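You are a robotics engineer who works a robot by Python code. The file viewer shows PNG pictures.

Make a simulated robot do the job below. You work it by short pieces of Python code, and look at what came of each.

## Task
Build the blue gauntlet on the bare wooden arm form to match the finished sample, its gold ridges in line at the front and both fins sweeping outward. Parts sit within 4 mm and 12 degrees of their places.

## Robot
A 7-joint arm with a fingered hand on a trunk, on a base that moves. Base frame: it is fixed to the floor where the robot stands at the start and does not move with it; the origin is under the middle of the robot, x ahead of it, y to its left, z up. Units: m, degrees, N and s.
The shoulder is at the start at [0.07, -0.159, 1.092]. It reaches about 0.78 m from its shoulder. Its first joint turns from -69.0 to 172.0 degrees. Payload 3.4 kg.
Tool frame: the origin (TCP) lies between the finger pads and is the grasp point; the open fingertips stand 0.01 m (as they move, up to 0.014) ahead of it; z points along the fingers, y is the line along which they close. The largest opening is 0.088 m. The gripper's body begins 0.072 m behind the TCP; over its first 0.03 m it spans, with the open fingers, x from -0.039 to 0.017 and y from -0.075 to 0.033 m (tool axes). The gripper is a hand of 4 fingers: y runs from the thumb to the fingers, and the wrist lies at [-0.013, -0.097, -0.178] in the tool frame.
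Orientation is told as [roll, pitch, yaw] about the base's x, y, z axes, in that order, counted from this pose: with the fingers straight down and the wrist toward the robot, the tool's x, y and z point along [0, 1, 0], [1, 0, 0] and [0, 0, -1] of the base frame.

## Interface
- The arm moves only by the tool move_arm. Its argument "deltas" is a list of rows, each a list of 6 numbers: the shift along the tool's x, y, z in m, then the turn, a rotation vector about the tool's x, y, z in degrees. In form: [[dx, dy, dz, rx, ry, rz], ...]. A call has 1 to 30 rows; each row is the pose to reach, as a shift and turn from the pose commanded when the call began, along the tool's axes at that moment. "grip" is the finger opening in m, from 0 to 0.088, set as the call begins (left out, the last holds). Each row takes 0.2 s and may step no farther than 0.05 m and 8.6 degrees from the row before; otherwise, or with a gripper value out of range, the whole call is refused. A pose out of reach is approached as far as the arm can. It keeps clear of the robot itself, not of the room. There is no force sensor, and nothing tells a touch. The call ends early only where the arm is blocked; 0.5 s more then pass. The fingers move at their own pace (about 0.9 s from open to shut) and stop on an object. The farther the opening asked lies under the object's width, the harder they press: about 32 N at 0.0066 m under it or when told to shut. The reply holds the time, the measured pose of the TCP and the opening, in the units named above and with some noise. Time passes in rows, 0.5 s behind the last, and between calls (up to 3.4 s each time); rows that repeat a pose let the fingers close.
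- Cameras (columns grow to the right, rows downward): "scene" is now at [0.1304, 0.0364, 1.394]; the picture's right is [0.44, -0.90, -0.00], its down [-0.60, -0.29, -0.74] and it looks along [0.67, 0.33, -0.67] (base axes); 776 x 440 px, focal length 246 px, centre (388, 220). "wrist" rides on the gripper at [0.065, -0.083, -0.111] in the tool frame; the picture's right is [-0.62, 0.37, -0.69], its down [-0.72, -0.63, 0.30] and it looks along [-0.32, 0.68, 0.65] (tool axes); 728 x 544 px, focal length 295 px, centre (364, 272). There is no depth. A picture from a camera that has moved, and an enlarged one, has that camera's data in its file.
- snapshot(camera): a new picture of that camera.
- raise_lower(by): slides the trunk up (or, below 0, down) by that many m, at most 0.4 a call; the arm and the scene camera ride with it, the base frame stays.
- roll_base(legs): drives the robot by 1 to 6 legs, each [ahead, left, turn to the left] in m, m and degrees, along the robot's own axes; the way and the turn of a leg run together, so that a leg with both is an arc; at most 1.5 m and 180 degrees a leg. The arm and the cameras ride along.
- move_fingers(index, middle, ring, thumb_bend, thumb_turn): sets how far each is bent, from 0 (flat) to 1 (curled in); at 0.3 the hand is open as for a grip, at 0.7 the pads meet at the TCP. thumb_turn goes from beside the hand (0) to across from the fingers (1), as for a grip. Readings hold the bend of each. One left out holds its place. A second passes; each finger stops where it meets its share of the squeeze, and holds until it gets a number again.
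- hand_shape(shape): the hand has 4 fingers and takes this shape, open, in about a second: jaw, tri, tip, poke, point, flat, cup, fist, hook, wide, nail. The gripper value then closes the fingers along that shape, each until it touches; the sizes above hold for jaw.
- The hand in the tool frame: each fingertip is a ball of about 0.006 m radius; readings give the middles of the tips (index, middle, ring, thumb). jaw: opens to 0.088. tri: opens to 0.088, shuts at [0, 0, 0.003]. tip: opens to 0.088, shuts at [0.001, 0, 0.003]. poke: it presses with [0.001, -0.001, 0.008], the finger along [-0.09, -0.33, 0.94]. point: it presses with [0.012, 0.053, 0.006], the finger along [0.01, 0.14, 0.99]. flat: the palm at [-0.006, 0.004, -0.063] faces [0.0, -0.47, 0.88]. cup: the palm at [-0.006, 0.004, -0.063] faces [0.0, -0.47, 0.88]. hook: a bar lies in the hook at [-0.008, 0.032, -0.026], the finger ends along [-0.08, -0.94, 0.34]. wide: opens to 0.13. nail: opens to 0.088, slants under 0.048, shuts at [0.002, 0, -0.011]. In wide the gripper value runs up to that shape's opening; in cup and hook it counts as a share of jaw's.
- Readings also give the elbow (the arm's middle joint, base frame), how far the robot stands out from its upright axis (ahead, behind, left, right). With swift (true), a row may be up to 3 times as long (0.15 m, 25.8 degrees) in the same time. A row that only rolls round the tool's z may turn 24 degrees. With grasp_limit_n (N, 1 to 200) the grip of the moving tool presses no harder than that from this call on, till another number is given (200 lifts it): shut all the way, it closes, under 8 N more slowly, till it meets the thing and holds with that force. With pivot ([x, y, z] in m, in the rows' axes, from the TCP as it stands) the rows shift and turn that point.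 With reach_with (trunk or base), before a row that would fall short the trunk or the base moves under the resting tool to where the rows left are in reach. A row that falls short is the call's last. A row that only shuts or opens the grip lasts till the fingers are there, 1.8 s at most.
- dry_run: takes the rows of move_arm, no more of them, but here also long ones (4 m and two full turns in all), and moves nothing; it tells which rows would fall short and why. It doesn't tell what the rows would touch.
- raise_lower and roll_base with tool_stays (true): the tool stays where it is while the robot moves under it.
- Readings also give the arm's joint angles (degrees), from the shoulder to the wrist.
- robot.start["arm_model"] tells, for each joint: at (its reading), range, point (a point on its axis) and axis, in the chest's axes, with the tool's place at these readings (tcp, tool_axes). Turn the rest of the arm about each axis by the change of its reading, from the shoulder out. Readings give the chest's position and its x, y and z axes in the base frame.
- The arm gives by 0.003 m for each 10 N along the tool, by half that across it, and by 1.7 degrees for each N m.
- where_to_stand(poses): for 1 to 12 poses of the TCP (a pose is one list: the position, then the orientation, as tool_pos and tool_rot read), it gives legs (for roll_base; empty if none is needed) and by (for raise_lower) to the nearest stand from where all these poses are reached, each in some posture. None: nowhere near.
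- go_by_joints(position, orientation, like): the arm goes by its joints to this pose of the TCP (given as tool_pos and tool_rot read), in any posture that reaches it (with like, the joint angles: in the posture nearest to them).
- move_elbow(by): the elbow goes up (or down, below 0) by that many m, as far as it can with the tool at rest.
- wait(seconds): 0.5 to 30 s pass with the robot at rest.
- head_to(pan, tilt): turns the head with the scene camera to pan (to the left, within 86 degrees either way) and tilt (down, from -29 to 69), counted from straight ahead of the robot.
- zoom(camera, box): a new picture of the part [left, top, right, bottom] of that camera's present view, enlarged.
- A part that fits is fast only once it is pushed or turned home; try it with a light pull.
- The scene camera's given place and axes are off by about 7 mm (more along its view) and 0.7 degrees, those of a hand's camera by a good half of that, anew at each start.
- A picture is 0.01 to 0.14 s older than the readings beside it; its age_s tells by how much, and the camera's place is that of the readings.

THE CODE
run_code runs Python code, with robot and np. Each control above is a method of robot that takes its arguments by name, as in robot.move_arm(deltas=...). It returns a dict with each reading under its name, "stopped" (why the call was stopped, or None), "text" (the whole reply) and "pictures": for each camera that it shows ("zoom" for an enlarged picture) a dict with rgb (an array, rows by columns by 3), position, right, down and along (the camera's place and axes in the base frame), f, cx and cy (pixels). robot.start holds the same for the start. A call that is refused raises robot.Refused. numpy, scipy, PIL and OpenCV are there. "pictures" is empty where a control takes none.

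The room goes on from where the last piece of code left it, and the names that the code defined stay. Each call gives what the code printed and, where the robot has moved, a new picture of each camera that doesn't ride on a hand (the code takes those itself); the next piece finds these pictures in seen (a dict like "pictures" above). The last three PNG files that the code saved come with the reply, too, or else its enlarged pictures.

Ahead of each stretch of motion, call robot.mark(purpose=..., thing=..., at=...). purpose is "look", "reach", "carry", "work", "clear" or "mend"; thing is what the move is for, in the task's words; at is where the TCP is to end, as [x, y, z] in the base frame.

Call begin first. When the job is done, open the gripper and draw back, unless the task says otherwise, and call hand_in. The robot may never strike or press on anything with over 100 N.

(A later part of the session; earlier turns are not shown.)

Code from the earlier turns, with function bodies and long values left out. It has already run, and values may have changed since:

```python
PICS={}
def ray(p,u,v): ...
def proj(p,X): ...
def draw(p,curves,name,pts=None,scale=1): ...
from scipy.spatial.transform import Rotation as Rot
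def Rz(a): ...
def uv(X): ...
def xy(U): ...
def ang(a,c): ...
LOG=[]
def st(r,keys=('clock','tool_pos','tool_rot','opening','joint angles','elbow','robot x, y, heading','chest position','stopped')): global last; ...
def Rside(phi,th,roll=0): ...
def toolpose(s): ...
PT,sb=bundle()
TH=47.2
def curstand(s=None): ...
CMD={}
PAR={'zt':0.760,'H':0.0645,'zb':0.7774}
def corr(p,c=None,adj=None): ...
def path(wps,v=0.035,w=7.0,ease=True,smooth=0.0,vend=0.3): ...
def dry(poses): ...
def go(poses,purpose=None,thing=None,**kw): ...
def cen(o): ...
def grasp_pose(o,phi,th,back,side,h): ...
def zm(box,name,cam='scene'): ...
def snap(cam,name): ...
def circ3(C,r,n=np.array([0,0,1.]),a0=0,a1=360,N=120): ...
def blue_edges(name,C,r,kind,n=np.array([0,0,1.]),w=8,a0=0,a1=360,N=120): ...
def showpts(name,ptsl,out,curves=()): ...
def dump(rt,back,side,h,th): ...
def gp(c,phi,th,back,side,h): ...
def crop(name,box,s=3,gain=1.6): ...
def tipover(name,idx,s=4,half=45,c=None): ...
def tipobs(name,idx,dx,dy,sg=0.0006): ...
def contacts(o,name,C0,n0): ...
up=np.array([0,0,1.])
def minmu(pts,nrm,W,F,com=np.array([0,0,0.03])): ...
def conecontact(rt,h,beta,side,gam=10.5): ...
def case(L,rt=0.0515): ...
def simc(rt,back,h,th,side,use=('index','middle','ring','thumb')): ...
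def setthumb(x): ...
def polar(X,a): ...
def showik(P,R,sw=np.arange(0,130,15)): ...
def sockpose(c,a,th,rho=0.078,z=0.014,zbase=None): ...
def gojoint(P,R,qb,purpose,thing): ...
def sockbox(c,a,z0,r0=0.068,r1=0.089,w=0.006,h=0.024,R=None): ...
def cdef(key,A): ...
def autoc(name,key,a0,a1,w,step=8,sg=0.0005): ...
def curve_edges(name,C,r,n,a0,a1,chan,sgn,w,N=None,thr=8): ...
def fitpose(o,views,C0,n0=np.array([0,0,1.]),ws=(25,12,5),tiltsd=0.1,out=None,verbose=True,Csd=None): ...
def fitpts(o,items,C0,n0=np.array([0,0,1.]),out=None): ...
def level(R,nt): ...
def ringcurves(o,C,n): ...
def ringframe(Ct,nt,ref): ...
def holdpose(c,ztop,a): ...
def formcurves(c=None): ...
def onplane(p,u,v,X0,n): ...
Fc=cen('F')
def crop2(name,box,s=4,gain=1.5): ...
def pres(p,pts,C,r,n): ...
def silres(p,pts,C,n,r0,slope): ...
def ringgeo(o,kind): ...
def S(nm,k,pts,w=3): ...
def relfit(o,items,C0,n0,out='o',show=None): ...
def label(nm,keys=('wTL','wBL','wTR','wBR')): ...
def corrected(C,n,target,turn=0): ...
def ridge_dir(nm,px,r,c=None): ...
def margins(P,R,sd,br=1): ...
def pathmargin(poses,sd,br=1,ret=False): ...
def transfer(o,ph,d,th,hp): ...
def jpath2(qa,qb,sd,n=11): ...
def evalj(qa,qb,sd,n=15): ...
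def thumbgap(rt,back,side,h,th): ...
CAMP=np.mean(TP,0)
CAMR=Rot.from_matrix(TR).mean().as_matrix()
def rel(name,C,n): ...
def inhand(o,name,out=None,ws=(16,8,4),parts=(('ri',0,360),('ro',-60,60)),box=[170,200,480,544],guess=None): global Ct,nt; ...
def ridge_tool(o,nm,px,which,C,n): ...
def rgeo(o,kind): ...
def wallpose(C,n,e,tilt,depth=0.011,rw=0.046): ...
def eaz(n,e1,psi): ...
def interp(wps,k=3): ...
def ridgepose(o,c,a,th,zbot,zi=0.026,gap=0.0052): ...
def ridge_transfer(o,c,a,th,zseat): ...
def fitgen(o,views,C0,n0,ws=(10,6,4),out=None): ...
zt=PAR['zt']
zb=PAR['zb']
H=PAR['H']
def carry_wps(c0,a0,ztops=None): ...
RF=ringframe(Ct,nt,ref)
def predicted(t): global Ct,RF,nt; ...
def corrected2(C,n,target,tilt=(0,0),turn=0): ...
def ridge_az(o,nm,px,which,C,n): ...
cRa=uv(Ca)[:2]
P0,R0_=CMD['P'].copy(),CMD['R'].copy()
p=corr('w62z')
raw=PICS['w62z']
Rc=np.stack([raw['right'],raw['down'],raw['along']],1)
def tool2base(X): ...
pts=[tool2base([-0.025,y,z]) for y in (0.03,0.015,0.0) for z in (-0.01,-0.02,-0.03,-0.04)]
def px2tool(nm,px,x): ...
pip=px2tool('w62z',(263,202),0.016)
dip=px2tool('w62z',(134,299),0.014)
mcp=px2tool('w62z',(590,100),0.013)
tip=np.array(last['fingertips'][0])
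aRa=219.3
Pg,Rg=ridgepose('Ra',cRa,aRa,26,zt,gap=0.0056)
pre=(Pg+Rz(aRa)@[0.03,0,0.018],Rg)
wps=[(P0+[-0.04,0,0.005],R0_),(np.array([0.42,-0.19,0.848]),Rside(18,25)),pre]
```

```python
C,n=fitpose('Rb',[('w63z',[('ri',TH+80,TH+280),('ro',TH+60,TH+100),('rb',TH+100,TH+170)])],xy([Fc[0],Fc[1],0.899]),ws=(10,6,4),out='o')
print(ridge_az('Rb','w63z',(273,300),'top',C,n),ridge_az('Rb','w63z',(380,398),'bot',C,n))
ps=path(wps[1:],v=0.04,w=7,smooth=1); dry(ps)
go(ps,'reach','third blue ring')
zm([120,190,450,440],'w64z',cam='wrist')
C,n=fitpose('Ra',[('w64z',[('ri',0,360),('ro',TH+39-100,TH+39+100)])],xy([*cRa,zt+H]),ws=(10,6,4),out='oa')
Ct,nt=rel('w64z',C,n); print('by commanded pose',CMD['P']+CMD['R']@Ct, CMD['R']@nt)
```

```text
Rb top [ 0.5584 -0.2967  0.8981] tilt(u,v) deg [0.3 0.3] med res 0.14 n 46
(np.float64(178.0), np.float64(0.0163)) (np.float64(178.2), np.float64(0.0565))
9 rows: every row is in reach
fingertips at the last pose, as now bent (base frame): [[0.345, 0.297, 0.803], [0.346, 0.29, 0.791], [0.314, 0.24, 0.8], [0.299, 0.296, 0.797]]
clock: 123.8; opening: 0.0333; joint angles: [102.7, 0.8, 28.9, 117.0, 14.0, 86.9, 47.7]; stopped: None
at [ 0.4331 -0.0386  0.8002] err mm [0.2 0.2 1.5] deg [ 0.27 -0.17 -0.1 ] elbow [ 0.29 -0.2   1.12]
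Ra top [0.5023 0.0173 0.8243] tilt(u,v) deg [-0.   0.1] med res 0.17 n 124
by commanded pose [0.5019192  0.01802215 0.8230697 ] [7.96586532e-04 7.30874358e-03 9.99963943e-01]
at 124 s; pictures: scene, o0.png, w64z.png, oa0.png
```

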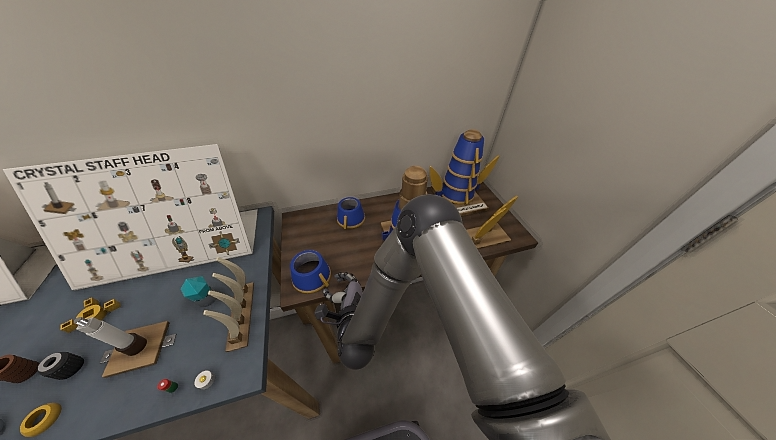

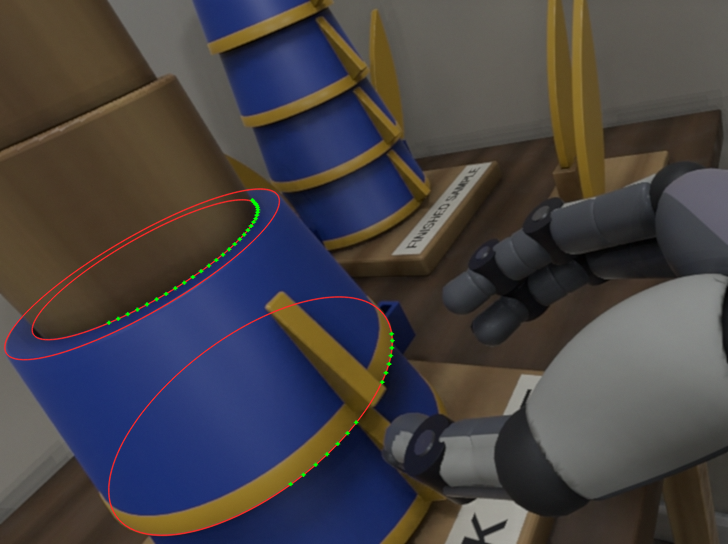

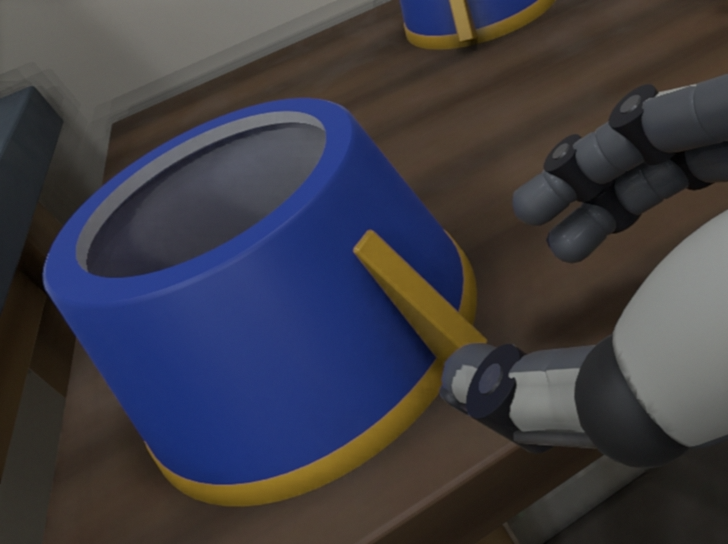

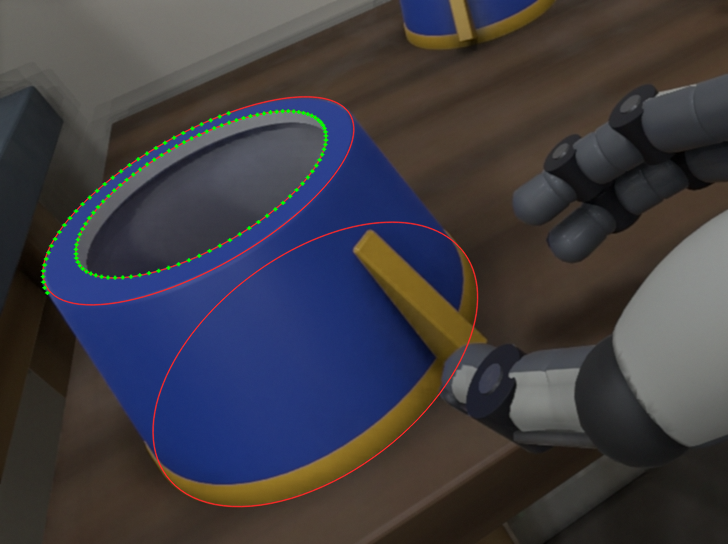

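```python
print(ridge_az('Ra','w64z',(362.5,240),'top',C,n))
cRa=np.array([0.5019,0.018])
Pg,Rg=ridgepose('Ra',cRa,aRa,26,zt-0.001,gap=0.0054)
ps=path([(Pg+Rz(aRa)@[0.012,0,0.005],Rg),(Pg,Rg)],v=0.02,smooth=1)
go(ps,'reach','third blue ring')
go([(Pg,Rg)],None,grip=0.0)
print(last['fingertips'],last['bend'])
Ct,nt=Rg.T@(np.array([*cRa,0.8235])-Pg),Rg.T@up
C,n=inhand('Ra','w65z',out='o',ws=(12,6,4),parts=(('ri',0,360),('ro',TH-90,TH+90)),box=[120,160,490,437])
```

```text
(np.float64(218.9), np.float64(0.016))
clock: 124.6; opening: 0.0333; joint angles: [98.6, -1.8, 29.6, 108.0, 14.8, 83.0, 46.1]; stopped: None
at [ 0.4552 -0.0209  0.7796] err mm [-0.4 -1.  -0.1] deg [ 0.27 -0.17 -0.1 ] elbow [ 0.29 -0.19  1.1 ]
clock: 126.4; opening: 0.0006; joint angles: [98.6, -1.8, 29.6, 108.1, 14.8, 83.0, 46.1]; stopped: None
at [ 0.4549 -0.021   0.78  ] err mm [-0.7 -1.1  0.3] deg [ 0.27 -0.17 -0.1 ] elbow [ 0.29 -0.19  1.1 ]
[[0.0074, 0.0033, 0.0041], [-0.0079, 0.0039, 0.0027], [-0.0213, -0.0063, -0.0497], [-0.0003, -0.0091, 0.0013]] [0.68, 0.7, 0.97, 0.67, 1.0]
Ra top [0.4995 0.0218 0.8245] tilt(u,v) deg [-0.1  0.1] med res 0.19 n 121
in tool [ 0.0665 -0.0054  0.0362] [ 0.901 -0.006 -0.434] | i: h=-39.4 b=81 gap=0.3 | m: h=-52.6 b=82 gap=5.6 | r: h=-41.9 b=89 gap=59.1 | t: h=-45.0 b=86 gap=4.5
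at 126 s; pictures: scene, w65z.png, o0.png
```

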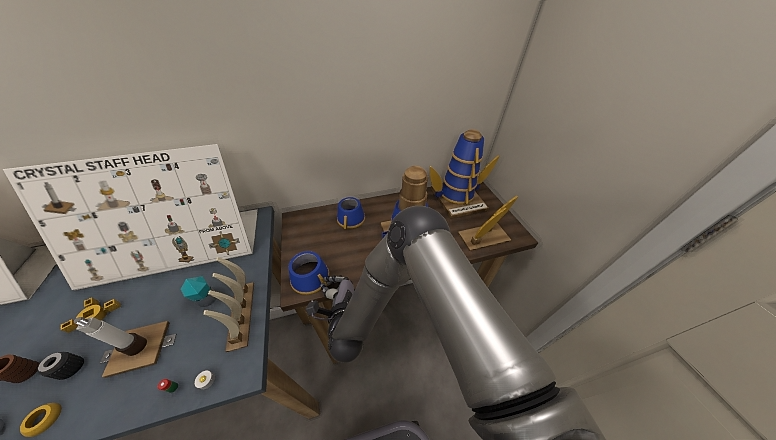

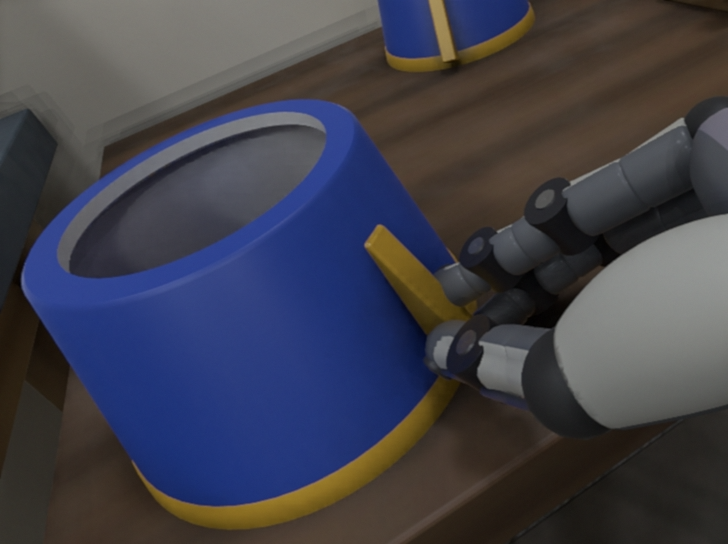

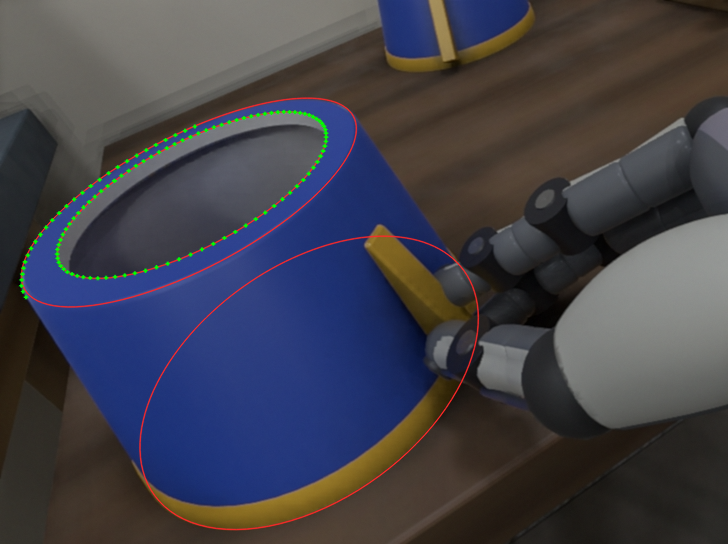

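```python
zm([300,265,400,345],'w66c',cam='wrist')
ps=path([(Pg+[0,0,0.022],Rg)],v=0.008)
go(ps,'carry','third blue ring')
print(last['fingertips'],last['bend'])
C,n=inhand('Ra','w66z',out='o',ws=(20,10,6,4),parts=(('ri',0,360),('ro',TH-90,TH+90)),box=[120,160,490,437])
zm([300,265,400,345],'w66d',cam='wrist')
```

```text
clock: 127.8; opening: 0.0; joint angles: [102.4, -0.6, 31.0, 111.6, 16.2, 82.8, 45.1]; stopped: None
at [ 0.4548 -0.0194  0.8004] err mm [-0.8  0.5 -1.3] deg [ 0.27 -0.17 -0.1 ] elbow [ 0.29 -0.19  1.12]
[[0.0085, 0.0043, 0.0035], [-0.0079, 0.0039, 0.0027], [-0.0212, -0.0036, -0.054], [-0.0003, -0.0091, 0.0013]] [0.69, 0.7, 1.0, 0.67, 1.0]
Ra top [0.4997 0.0246 0.8431] tilt(u,v) deg [1.5 2.6] med res 0.21 n 122
in tool [ 0.0649 -0.0077  0.0392] [ 0.92  -0.021 -0.392] | i: h=-38.1 b=79 gap=1.4 | m: h=-52.8 b=81 gap=5.5 | r: h=-42.6 b=89 gap=62.9 | t: h=-45.0 b=87 gap=4.4
at 128 s; pictures: scene, w66z.png, o0.png, w66d.png
```

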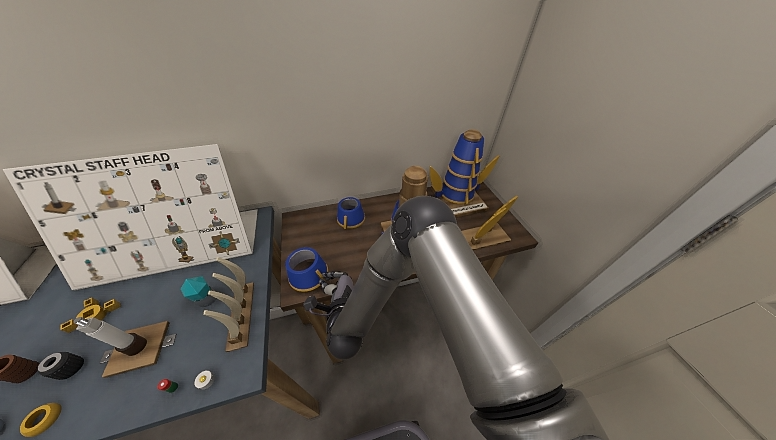

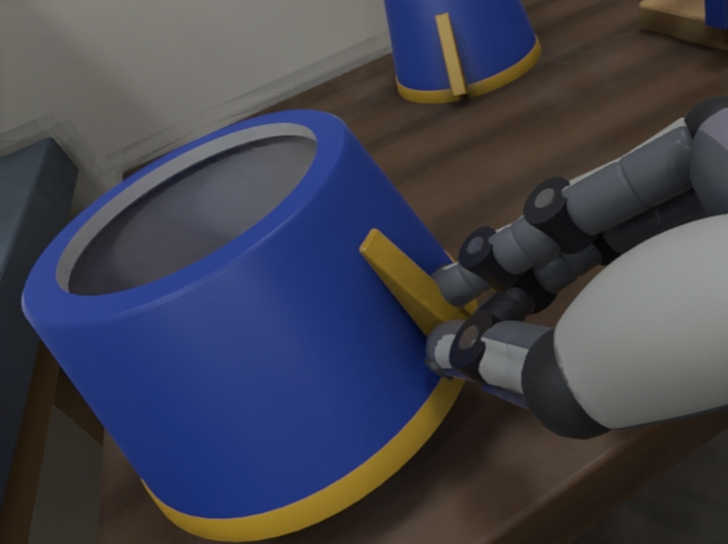

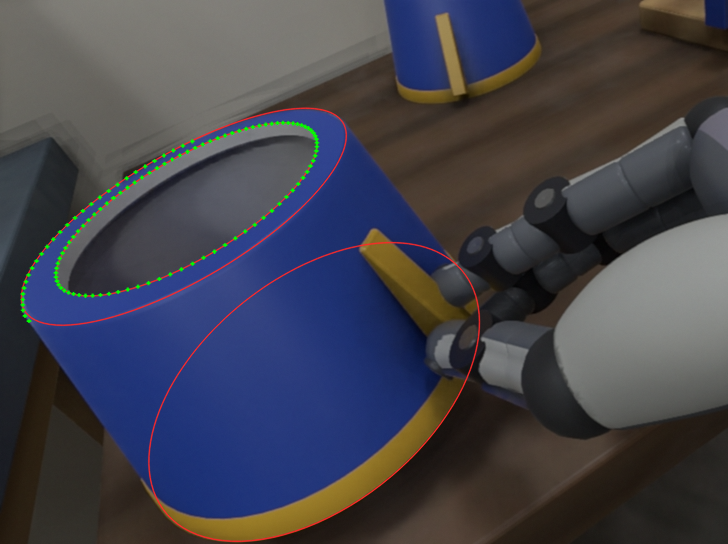

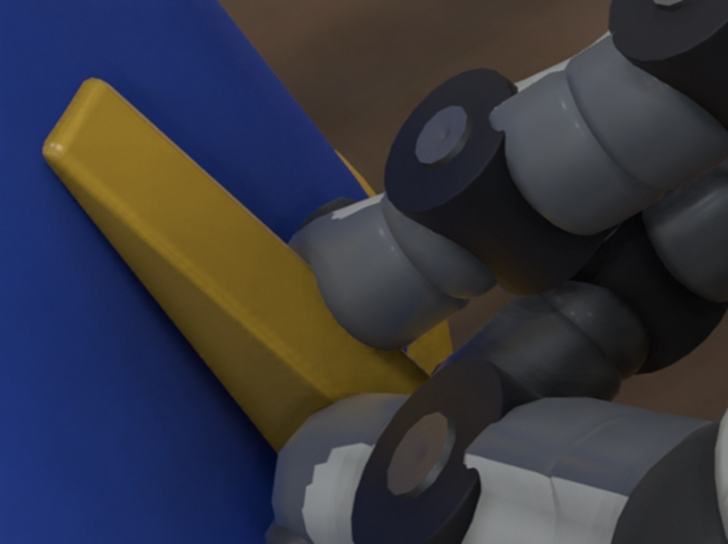

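```python
def Rx(a): return Rot.from_euler('x',a,degrees=True).as_matrix()
def hold2(c,ztop,a,lean):
    R=Rz(a)@Rx(lean)@RF.T; return np.array([c[0],c[1],ztop])-R@Ct,R
ref=ridge_tool('Ra','w66z',(367.5,240),'top',C,n); RF=ringframe(Ct,nt,ref)
Cn=CMD['P']+CMD['R']@Ct; a0=ang(CMD['P']+CMD['R']@ref,Cn); print(Cn,a0)
def carry2(c0,a0,lean,F=((0.03,0.08,0.885),(0.17,0.3,0.96),(0.40,0.55,1.04),(0.68,0.82,1.099),(1,1,1.106))):
    c0=np.array(c0[:2]); return [hold2(c0+(Fc[:2]-c0)*f,h,a0+(180-a0)*g,lean) for f,g,h in F]
wps=carry2(Cn,a0,2.3)
for P,R in wps: print(P.round(3), np.linalg.norm((P+R@Ct)[:2]-Fc[:2]).round(3))
ps=path(wps,v=0.018,w=3,smooth=1); print(len(ps))
down=[hold2(Fc,z,180,2) for z in (1.07,1.03,0.99,0.95)]
m,seq=pathmargin(ps[::3]+down,curstand(),ret=True); print(m)
dry(ps[:30])
go(path(wps[:1],v=0.016,w=3),'carry','third blue ring')
C,n=inhand('Ra','w67z',out='o',ws=(20,10,6,4),parts=(('ri',0,360),('ro',TH-90,TH+90)),box=[120,160,490,437])
```

```text
ridge point depth below top 0.0161
[0.50000013 0.02635769 0.84281293] 222.90434510042985
[ 0.457 -0.027  0.841] 0.319
[ 0.459 -0.064  0.916] 0.273
[ 0.467 -0.128  0.996] 0.197
[ 0.48  -0.207  1.055] 0.105
[ 0.498 -0.302  1.062] 0.0
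26
14.301599116806102
26 rows: every row is in reach
fingertips at the last pose, as now bent (base frame): [[0.568, 0.162, 1.068], [0.563, 0.156, 1.053], [0.515, 0.123, 1.064], [0.555, 0.168, 1.061]]
clock: 129.1; opening: 0.0; joint angles: [107.1, 1.2, 33.5, 115.9, 19.0, 86.4, 44.8]; stopped: None
at [ 0.4572 -0.0287  0.8396] err mm [-0.  -2.1 -1.2] deg [-0.06  0.11  0.18] elbow [ 0.29 -0.2   1.15]
Ra top [0.502  0.0159 0.8826] tilt(u,v) deg [-1.   1.8] med res 0.23 n 122
in tool [ 0.0648 -0.0078  0.0393] [ 0.92  -0.021 -0.391] | i: h=-38.0 b=79 gap=1.4 | m: h=-52.8 b=81 gap=5.5 | r: h=-42.7 b=89 gap=62.9 | t: h=-45.0 b=87 gap=4.4
at 129 s; pictures: scene, w67z.png, o0.png
```

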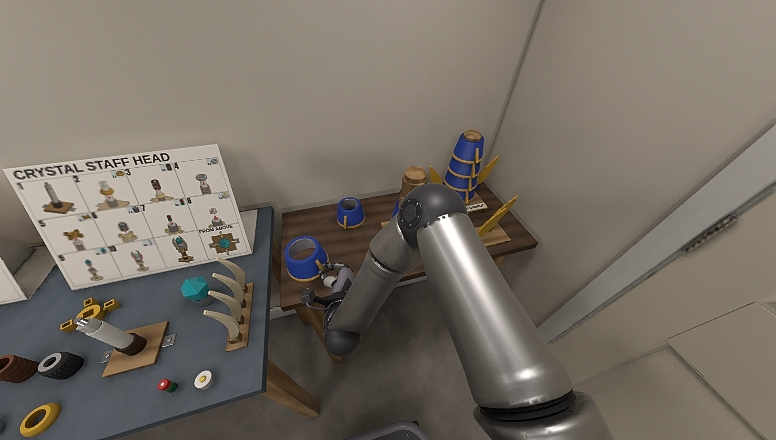

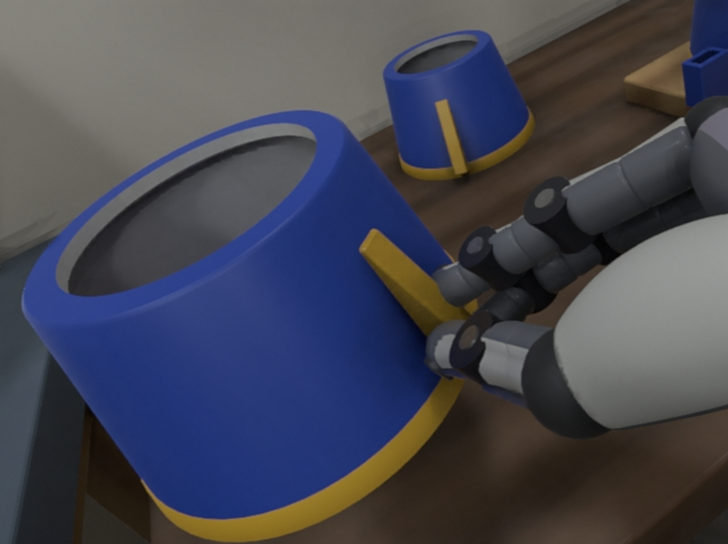

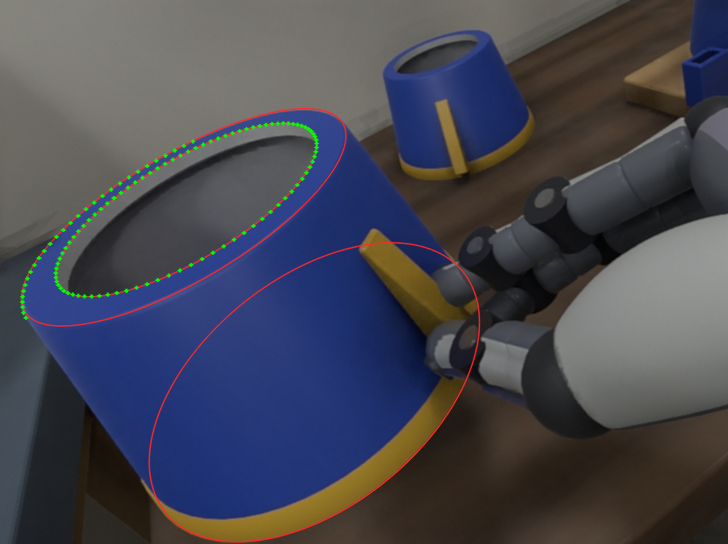

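```python
ref=ridge_tool('Ra','w67z',(367.5,240),'top',C,n); RF=ringframe(Ct,nt,ref)
wps=carry2(Cn,a0,2.3,F=((0.17,0.3,0.96),(0.40,0.55,1.04),(0.68,0.82,1.099),(0.93,0.97,1.108),(1,1,1.098),(1,1,1.07),(1,1,1.04)))
ps=path(wps,v=0.019,w=3,smooth=1); print(len(ps))
for P,R in ps[-14:]:
    c=P+R@Ct; print(np.linalg.norm(c[:2]-Fc[:2]).round(4),(c[2]-H-zb-PAR['Fz5']).round(4))
dry(ps)
```

```text
ridge point depth below top 0.0161
26
0.1635 -0.0199
0.1471 -0.0079
0.1295 0.0026
0.1101 0.01
0.09 0.0139
0.07 0.0168
0.0499 0.0189
0.0297 0.0201
0.0103 0.0175
0.0 0.0041
0.0 -0.0145
0.0 -0.0312
0.0 -0.0423
0.0 -0.0479
26 rows: every row is in reach
fingertips at the last pose, as now bent (base frame): [[0.567, 0.162, 1.002], [0.563, 0.157, 0.987], [0.515, 0.123, 0.998], [0.555, 0.168, 0.995]]
at 129 s; pictures: scene
```

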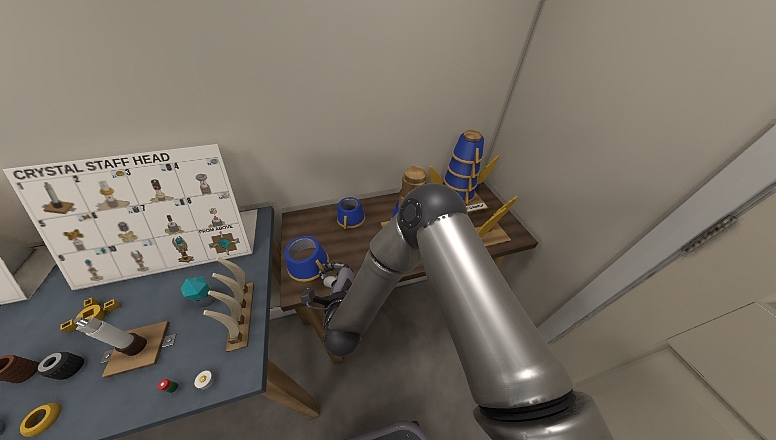

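```python
wps=carry2(Cn,a0,2.3,F=((0.17,0.3,0.96),(0.40,0.55,1.04),(0.68,0.82,1.099),(0.92,0.97,1.107),(1,1,1.10)))
ps=path(wps,v=0.019,w=3,smooth=1); print(len(ps))
go(ps,'carry','third blue ring')
C,n=inhand('Ra','w68z',out='o',ws=(25,12,6,4),parts=(('ri',0,360),('ro',TH-90,TH+90)),box=[120,160,490,437])
```

```text
23
clock: 134.9; opening: 0.0; joint angles: [145.9, 38.2, 29.2, 122.6, 46.6, 83.4, 17.9]; stopped: None
at [ 0.4983 -0.3035  1.0559] err mm [ 0.2 -1.7  0.1] deg [-0.04 -0.08 -0.17] elbow [ 0.15 -0.37  1.26]
Ra top [ 0.5592 -0.2962  1.0996] tilt(u,v) deg [0.5 2.8] med res 0.29 n 123
in tool [ 0.0648 -0.0084  0.0401] [ 0.923 -0.03  -0.385] | i: h=-38.3 b=79 gap=1.8 | m: h=-52.4 b=80 gap=5.2 | r: h=-42.3 b=89 gap=63.9 | t: h=-45.1 b=87 gap=4.8
at 135 s; pictures: scene, w68z.png, o0.png
```

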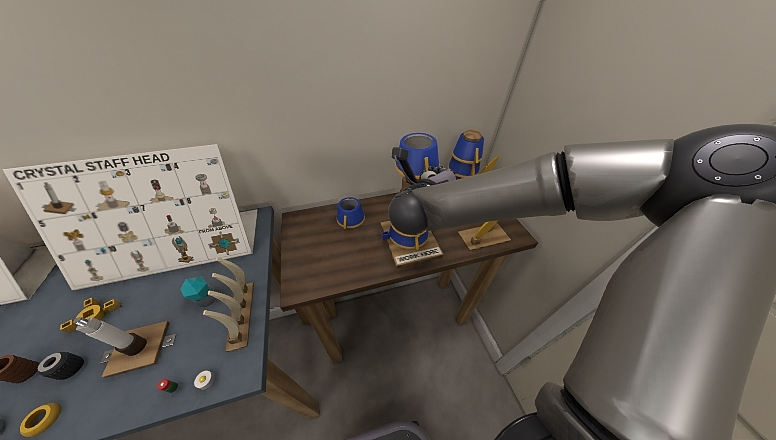

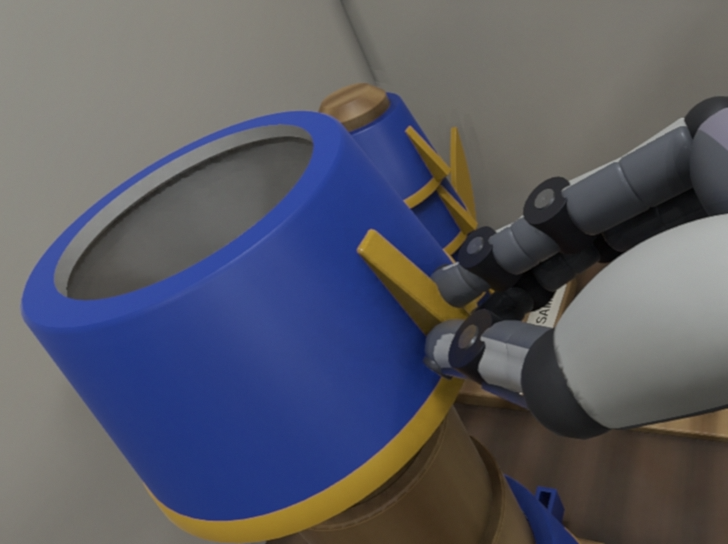

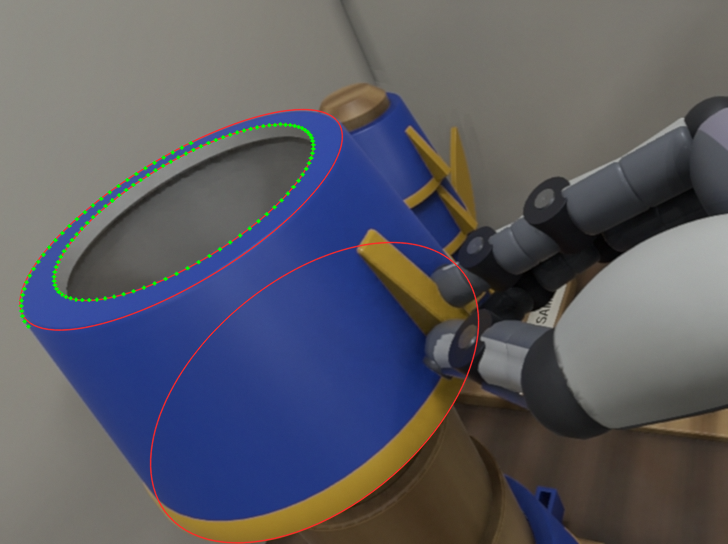

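```python
ref=ridge_tool('Ra','w68z',(365.5,240),'top',C,n); RF=ringframe(Ct,nt,ref)
ps=path([hold2(Fc,1.07,179.5,2.3),hold2(Fc,1.012,179.5,2.3)],v=0.016,w=2); print(len(ps))
go(ps,'carry','third blue ring')
C,n=inhand('Ra','w69z',out='o',ws=(10,6,4),parts=(('ri',TH+60,TH+300),('ro',TH-90,TH-55),('ro',TH+50,TH+100)),box=[110,150,490,437])
zm([375,150,455,205],'s69z')
```

```text
ridge point depth below top 0.0162
8
clock: 136.9; opening: 0.0; joint angles: [131.5, 34.2, 27.2, 121.3, 38.6, 86.5, 32.2]; stopped: None
at [ 0.4972 -0.3007  0.9685] err mm [-0.5  0.2  1. ] deg [ 0.15 -0.18  0.08] elbow [ 0.2  -0.36  1.22]
Ra top [ 0.56   -0.2961  1.0122] tilt(u,v) deg [0.1 1.8] med res 0.04 n 46
in tool [ 0.0646 -0.0082  0.0405] [ 0.924 -0.024 -0.382] | i: h=-39.2 b=79 gap=2.0 | m: h=-52.2 b=80 gap=5.4 | r: h=-42.4 b=89 gap=64.1 | t: h=-45.0 b=88 gap=4.9
at 137 s; pictures: scene, w69z.png, o0.png, s69z.png
```

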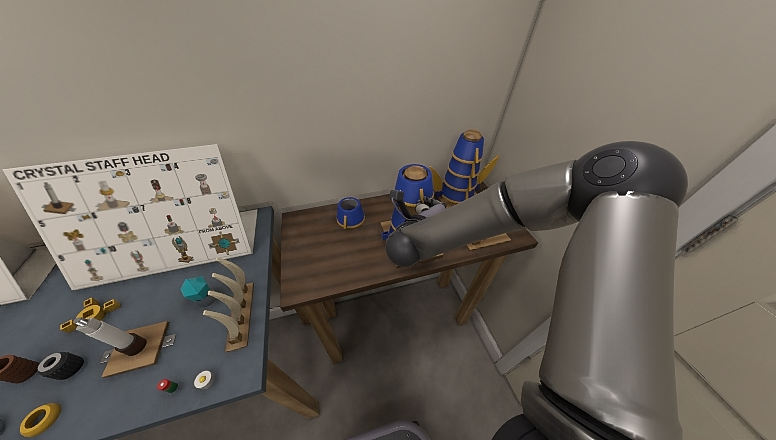

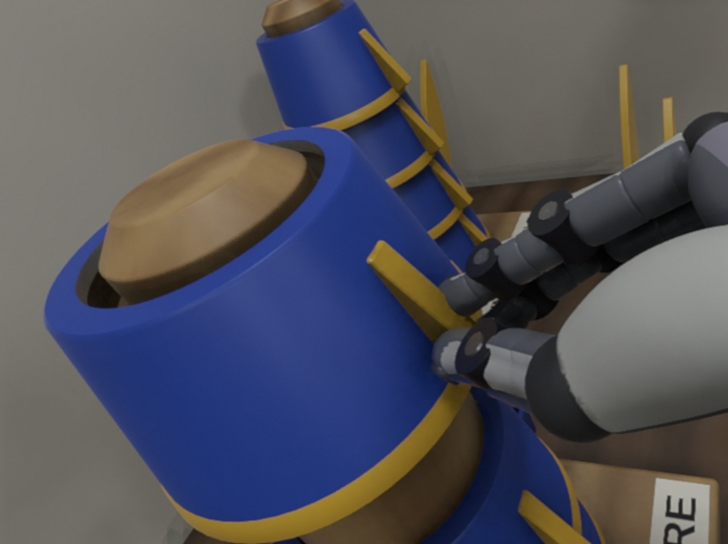

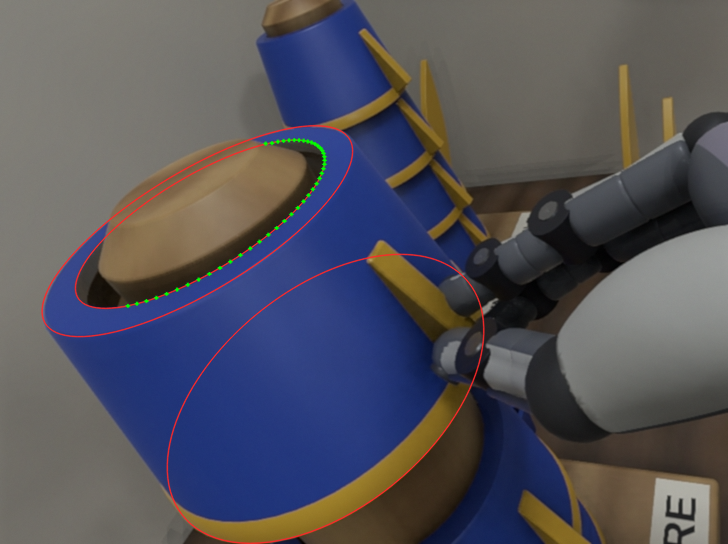

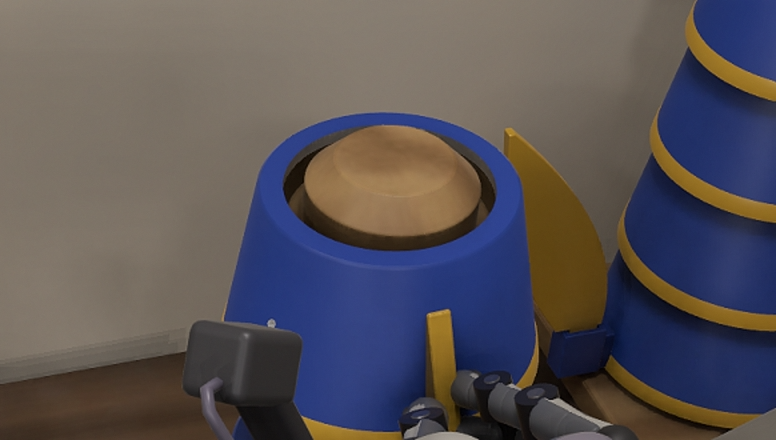

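```python
items=[S('s69z','ri',[(360,127),(320,142),(292,163),(283,190),(297,220),(335,243),(385,251),(440,245),(480,224),(496,195),(483,162),(450,139),(420,129)]),
S('s69z','ro',[(262,166),(290,137),(340,117),(390,112),(445,120),(490,143),(515,170)]),
S('s69z','sil',[(252,200),(238,255),(226,310)]),S('s69z','sil',[(525,215),(530,265),(534,315)]),
S('s69z',('F',4,4),[(307,168),(305,190),(320,215),(355,233),(395,237),(440,230),(470,212),(481,190),(476,170)]),
S('w69z','ri',[(100,245),(83,270),(77,290),(90,307),(130,305),(190,283),(250,245),(300,203),(322,170),(320,148),(298,140),(268,143)]),
S('w69z','ro',[(103,226),(68,265),(47,305)]),S('w69z','ro',[(258,140),(300,128),(338,130)]),
S('w69z',('F',4,4),[(100,262),(105,277),(135,282),(190,261),(250,225),(295,187),(307,165)]),
S('w69z','rb',[(170,500),(200,532),(250,543),(320,528),(390,485),(440,432)]),
S('w69z','sil',[(58,348),(105,412),(155,478)]),S('w69z','sil',[(362,152),(400,200),(445,255)])]
C,n=relfit('Ra',items,C,n,show=['s69z','w69z'])
```

```text
Ra top [ 0.5597 -0.2958  1.0128] off form mm [-2.000e-01  1.000e+00  2.349e+02] sd [0.6 0.4 0.4] tilt [0.4 1.6] rms 0.45 max 2.7
at 137 s; pictures: o0.png, o1.png
```

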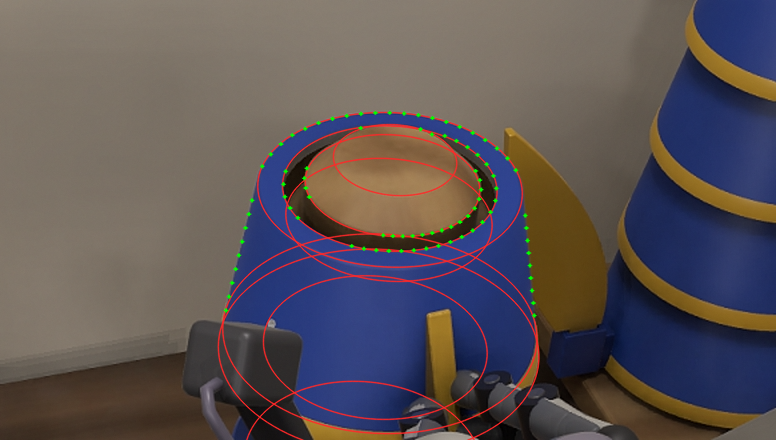

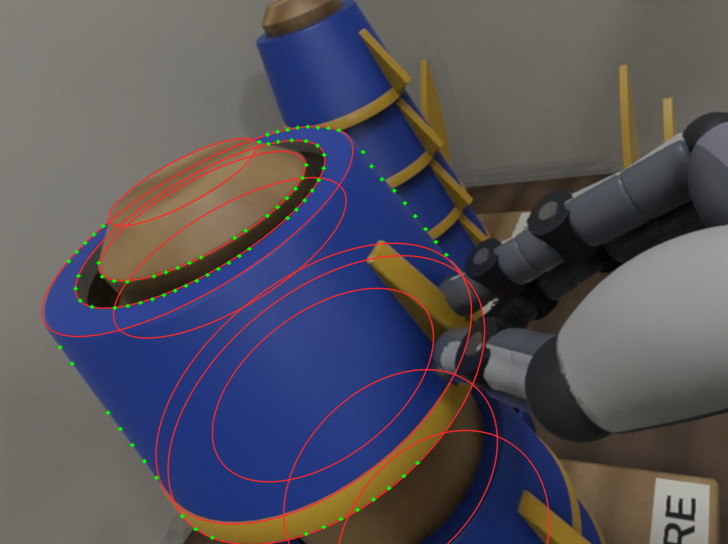

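```python
P1,R1=corrected2(C,n,[Fc[0],Fc[1],1.009],tilt=(0.2,1.9))
ps=path([(P1,R1),(P1+[0,0,-0.017],R1)],v=0.0048); print(len(ps))
go(ps,'carry','third blue ring')
C,n=inhand('Ra','w70z',out='o',ws=(10,6,4),parts=(('ri',TH+40,TH+270),('ro',TH+20,TH+70),('rb',TH+90,TH+150)),box=[110,150,490,437])
zm([375,155,455,210],'s70z')
```

```text
7
clock: 138.7; opening: 0.0; joint angles: [127.7, 33.1, 26.3, 120.0, 36.1, 87.1, 35.1]; stopped: None
at [ 0.4986 -0.3022  0.9464] err mm [ 0.6 -0.1 -0.1] deg [-0.02 -0.2   0.07] elbow [ 0.21 -0.35  1.21]
Ra top [ 0.5588 -0.298   0.9912] tilt(u,v) deg [-0.1  2.3] med res 0.09 n 56
in tool [ 0.0646 -0.0084  0.0403] [ 0.925 -0.024 -0.38 ] | i: h=-39.3 b=79 gap=1.7 | m: h=-52.4 b=79 gap=5.1 | r: h=-42.7 b=88 gap=63.7 | t: h=-45.2 b=88 gap=4.6
at 139 s; pictures: scene, w70z.png, o0.png, s70z.png
```

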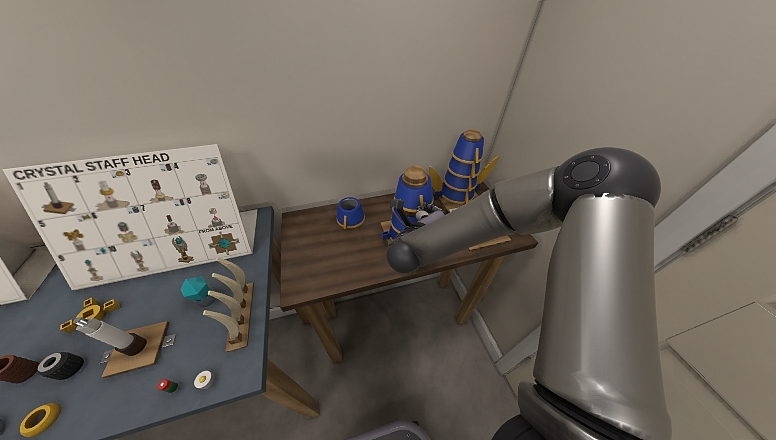

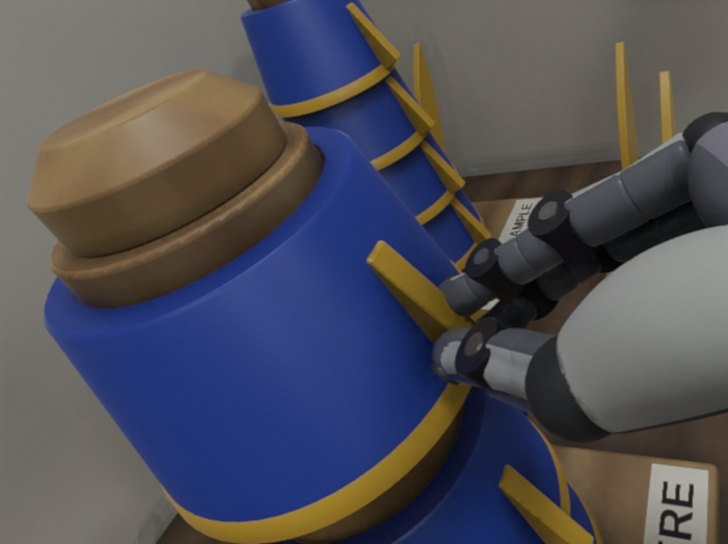

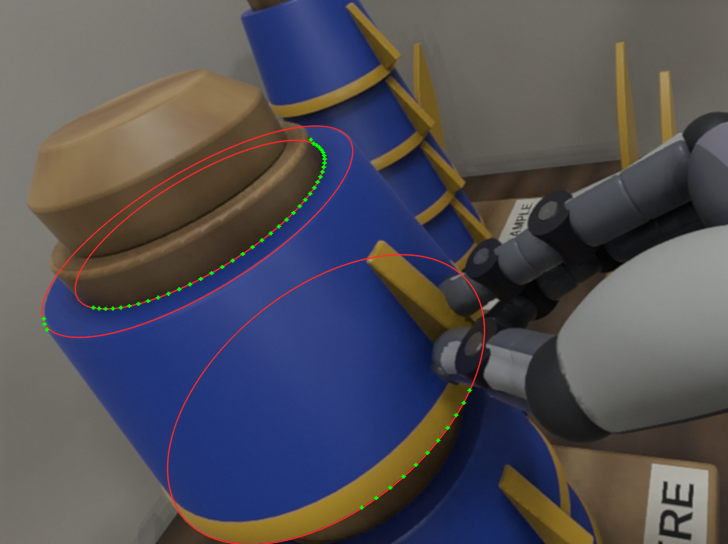

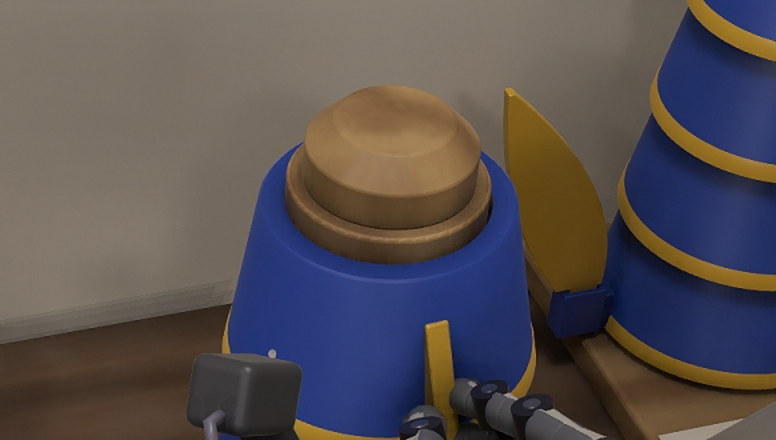

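```python
Xr=ridge_tool('Ra','w70z',(374.5,251),'top',C,n); Cx,nx=rel('w70z',C,n); e=Xr-Cx; e-=nx*(e@nx); e=CMD['R']@e; az=np.degrees(np.arctan2(e[1],e[0]))%360; print('ridge az',az)
print(ridge_dir('w70z',(504,473),PAR['Rbro']+0.0042))
Cc=xy(np.array([Fc[0],Fc[1]-0.0003,0.992]))
P2,R2=corrected2(Cc,n,[Fc[0],Fc[1],0.968],tilt=(0,0.7),turn=179.3-az)
P3=P2+[0,0,0.9522-0.968]
print(P2-CMD['P'])
ps=path([(P2,R2),(P3,R2)],v=0.008,w=1.2); print(len(ps))
go(ps,'carry','third blue ring')
C,n=inhand('Ra','w71z',out='o',ws=(10,6,4),parts=(('ri',TH+40,TH+270),('ro',TH+20,TH+70),('rb',TH+90,TH+150)),box=[110,150,490,437])
zm([360,160,460,240],'s71z')
```

```text
ridge point depth below top 0.0161
ridge az 179.36608217100473
(np.float64(180.6), np.float64(0.1027))
[-8.71855860e-05  1.67774787e-03 -2.40113139e-02]
7
clock: 140.6; opening: 0.0; joint angles: [120.9, 31.7, 26.3, 117.3, 33.6, 87.0, 40.1]; stopped: None
at [ 0.4977 -0.3     0.9075] err mm [-0.3  0.4  0.8] deg [-0.05 -0.13  0.13] elbow [ 0.23 -0.35  1.19]
Ra top [ 0.5587 -0.2975  0.9519] tilt(u,v) deg [-1.   0.2] med res 0.06 n 54
in tool [ 0.0654 -0.0079  0.0392] [ 0.919 -0.017 -0.395] | i: h=-39.5 b=79 gap=1.6 | m: h=-52.4 b=79 gap=5.2 | r: h=-41.8 b=88 gap=63.9 | t: h=-45.3 b=88 gap=4.6
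at 141 s; pictures: scene, w71z.png, o0.png, s71z.png
```

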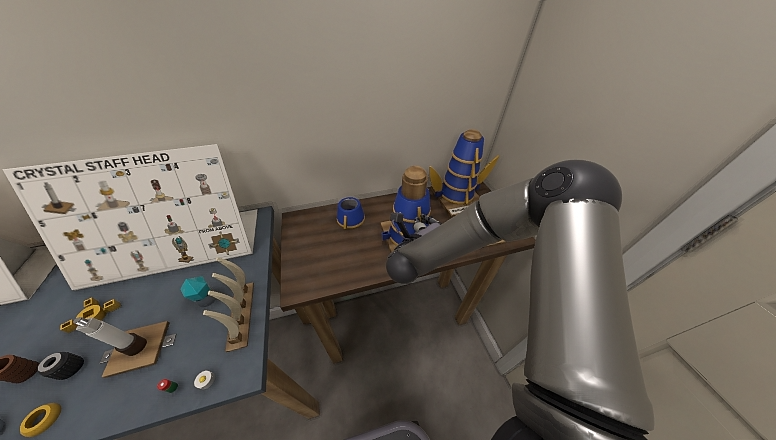

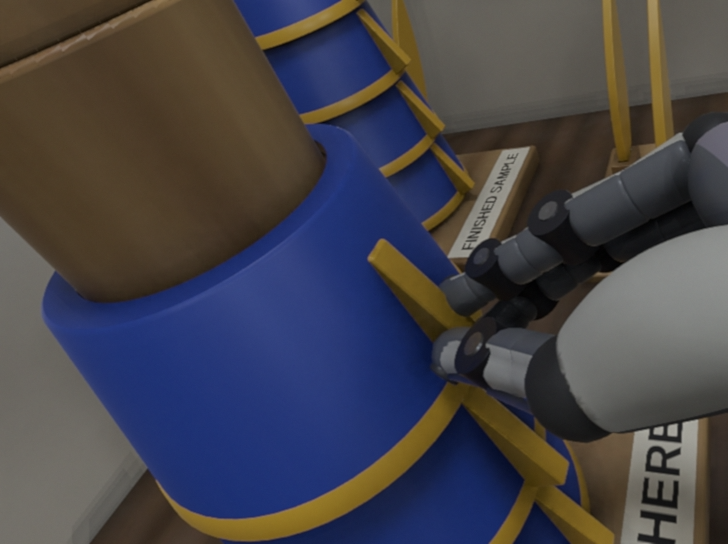

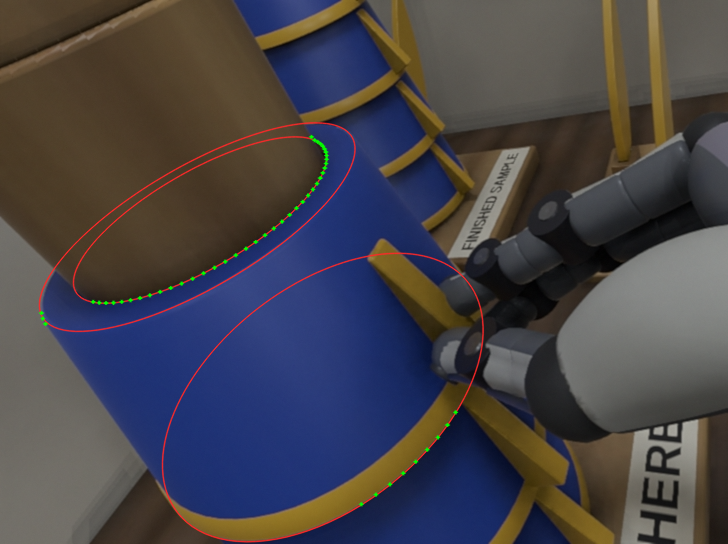

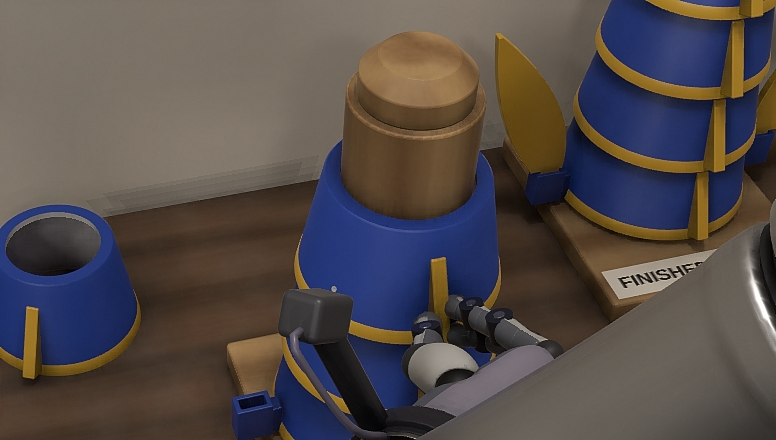

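```python
for j in robot.start['arm_model']['joints'] if isinstance(robot.start['arm_model'],dict) and 'joints' in robot.start['arm_model'] else [robot.start['arm_model']]: print(j)
print(curstand()); print({k:uv(v).round(4) for k,v in PT.items()})
```

```text
{'at': [155.96, 102.91, 66.19, 97.61, -95.61, -95.28, -4.3], 'range': [[-66.0, 170.0], [-23.0, 147.0], [-147.0, 147.0], [2.0, 144.0], [-164.0, 164.0], [-115.0, 115.0], [-172.0, 172.0]], 'point': [[0.0701, -0.09, 0.0004], [0.0701, -0.1566, 0.0006], [0.0625, -0.2385, -0.0164], [0.0655, -0.4352, -0.0374], [0.1347, -0.4703, 0.0221], [0.2814, -0.4847, 0.1555], [0.3145, -0.4848, 0.1116]], 'axis': [[0.0, -1.0, 0.002], [0.9132, -0.0008, -0.4075], [-0.0911, -0.9751, -0.2021], [-0.6751, -0.0888, 0.7324], [0.7377, -0.0722, 0.6712], [-0.0593, -0.9973, -0.0422], [0.6018, -0.002, -0.7987]], 'slides': [False, False, False, False, False, False, False], 'tcp': [0.3782, -0.4726, -0.0223], 'tool_axes': [[-0.0005, 1.0, -0.0029], [1.0, 0.0005, -0.0001], [-0.0001, -0.0029, -1.0]]}
(np.float64(-0.053595020105103704), np.float64(-0.04676744401753779), np.float64(-1.4261630386611728), np.float64(1.0854))
{'wTL': array([ 0.4856, -0.2269,  0.7784]), 'wBL': array([ 0.4592, -0.2267,  0.7784]), 'wTR': array([ 0.4842, -0.3668,  0.7787]), 'wBR': array([ 0.4586, -0.3663,  0.7783]), 'sTL': array([ 0.6287, -0.4717,  0.7783]), 'sBL': array([ 0.6023, -0.4718,  0.7784]), 'sTR': array([ 0.628 , -0.6122,  0.7786]), 'sBR': array([ 0.6028, -0.612 ,  0.7783]), 'tipN': array([ 0.476 , -0.5487,  0.9026]), 'tipF': array([ 0.5114, -0.6136,  0.9031]), 'pBL': array([ 0.5334, -0.4626,  0.7657]), 'pFL': array([ 0.4554, -0.4619,  0.7657]), 'pFR': array([ 0.4545, -0.6105,  0.7656]), 'tFR': array([ 0.4241, -0.6951,  0.7588]), 'tBL': array([0.7924, 0.1007, 0.7586]), 'sock1':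 array([0.6013, 0.0529, 0.7845]), 'sock2': array([0.5978, 0.0414, 0.782 ]), 'r3a': array([ 0.6205, -0.1085,  0.7684]), 'r3b': array([ 0.6193, -0.1162,  0.7664]), 'q1': array([0.5954, 0.0746, 0.7893]), 'q2': array([0.5951, 0.0635, 0.7876]), 'q3': array([0.5959, 0.0636, 0.7635]), 'q4': array([0.5984, 0.0761, 0.7621])}
at 141 s; pictures: none, as the robot has not moved
```

```python
for k,p in PICS.items():
    if p['cam']=='scene': print(k,round(p['f']),p['state'].get('clock'),p['state'].get('head pan, tilt'),p['state'].get('robot x, y, heading'),end=' | ')
print()
print([ (L['clock'],L['stands out'],L['robot x, y, heading']) for L in LOG[:12] if 'stands out' in L])
print(robot.start['text'][:1500])
```

```text
Traceback (most recent call last):
  File "code136", line 3, in <module>
    if p['cam']=='scene': print(k,round(p['f']),p['state'].get('clock'),p['state'].get('head pan, tilt'),p['state'].get('robot x, y, heading'),end=' | ')
                                                ~^^^^^^^^^
KeyError: 'state'
at 141 s; pictures: none, as the robot has not moved
```

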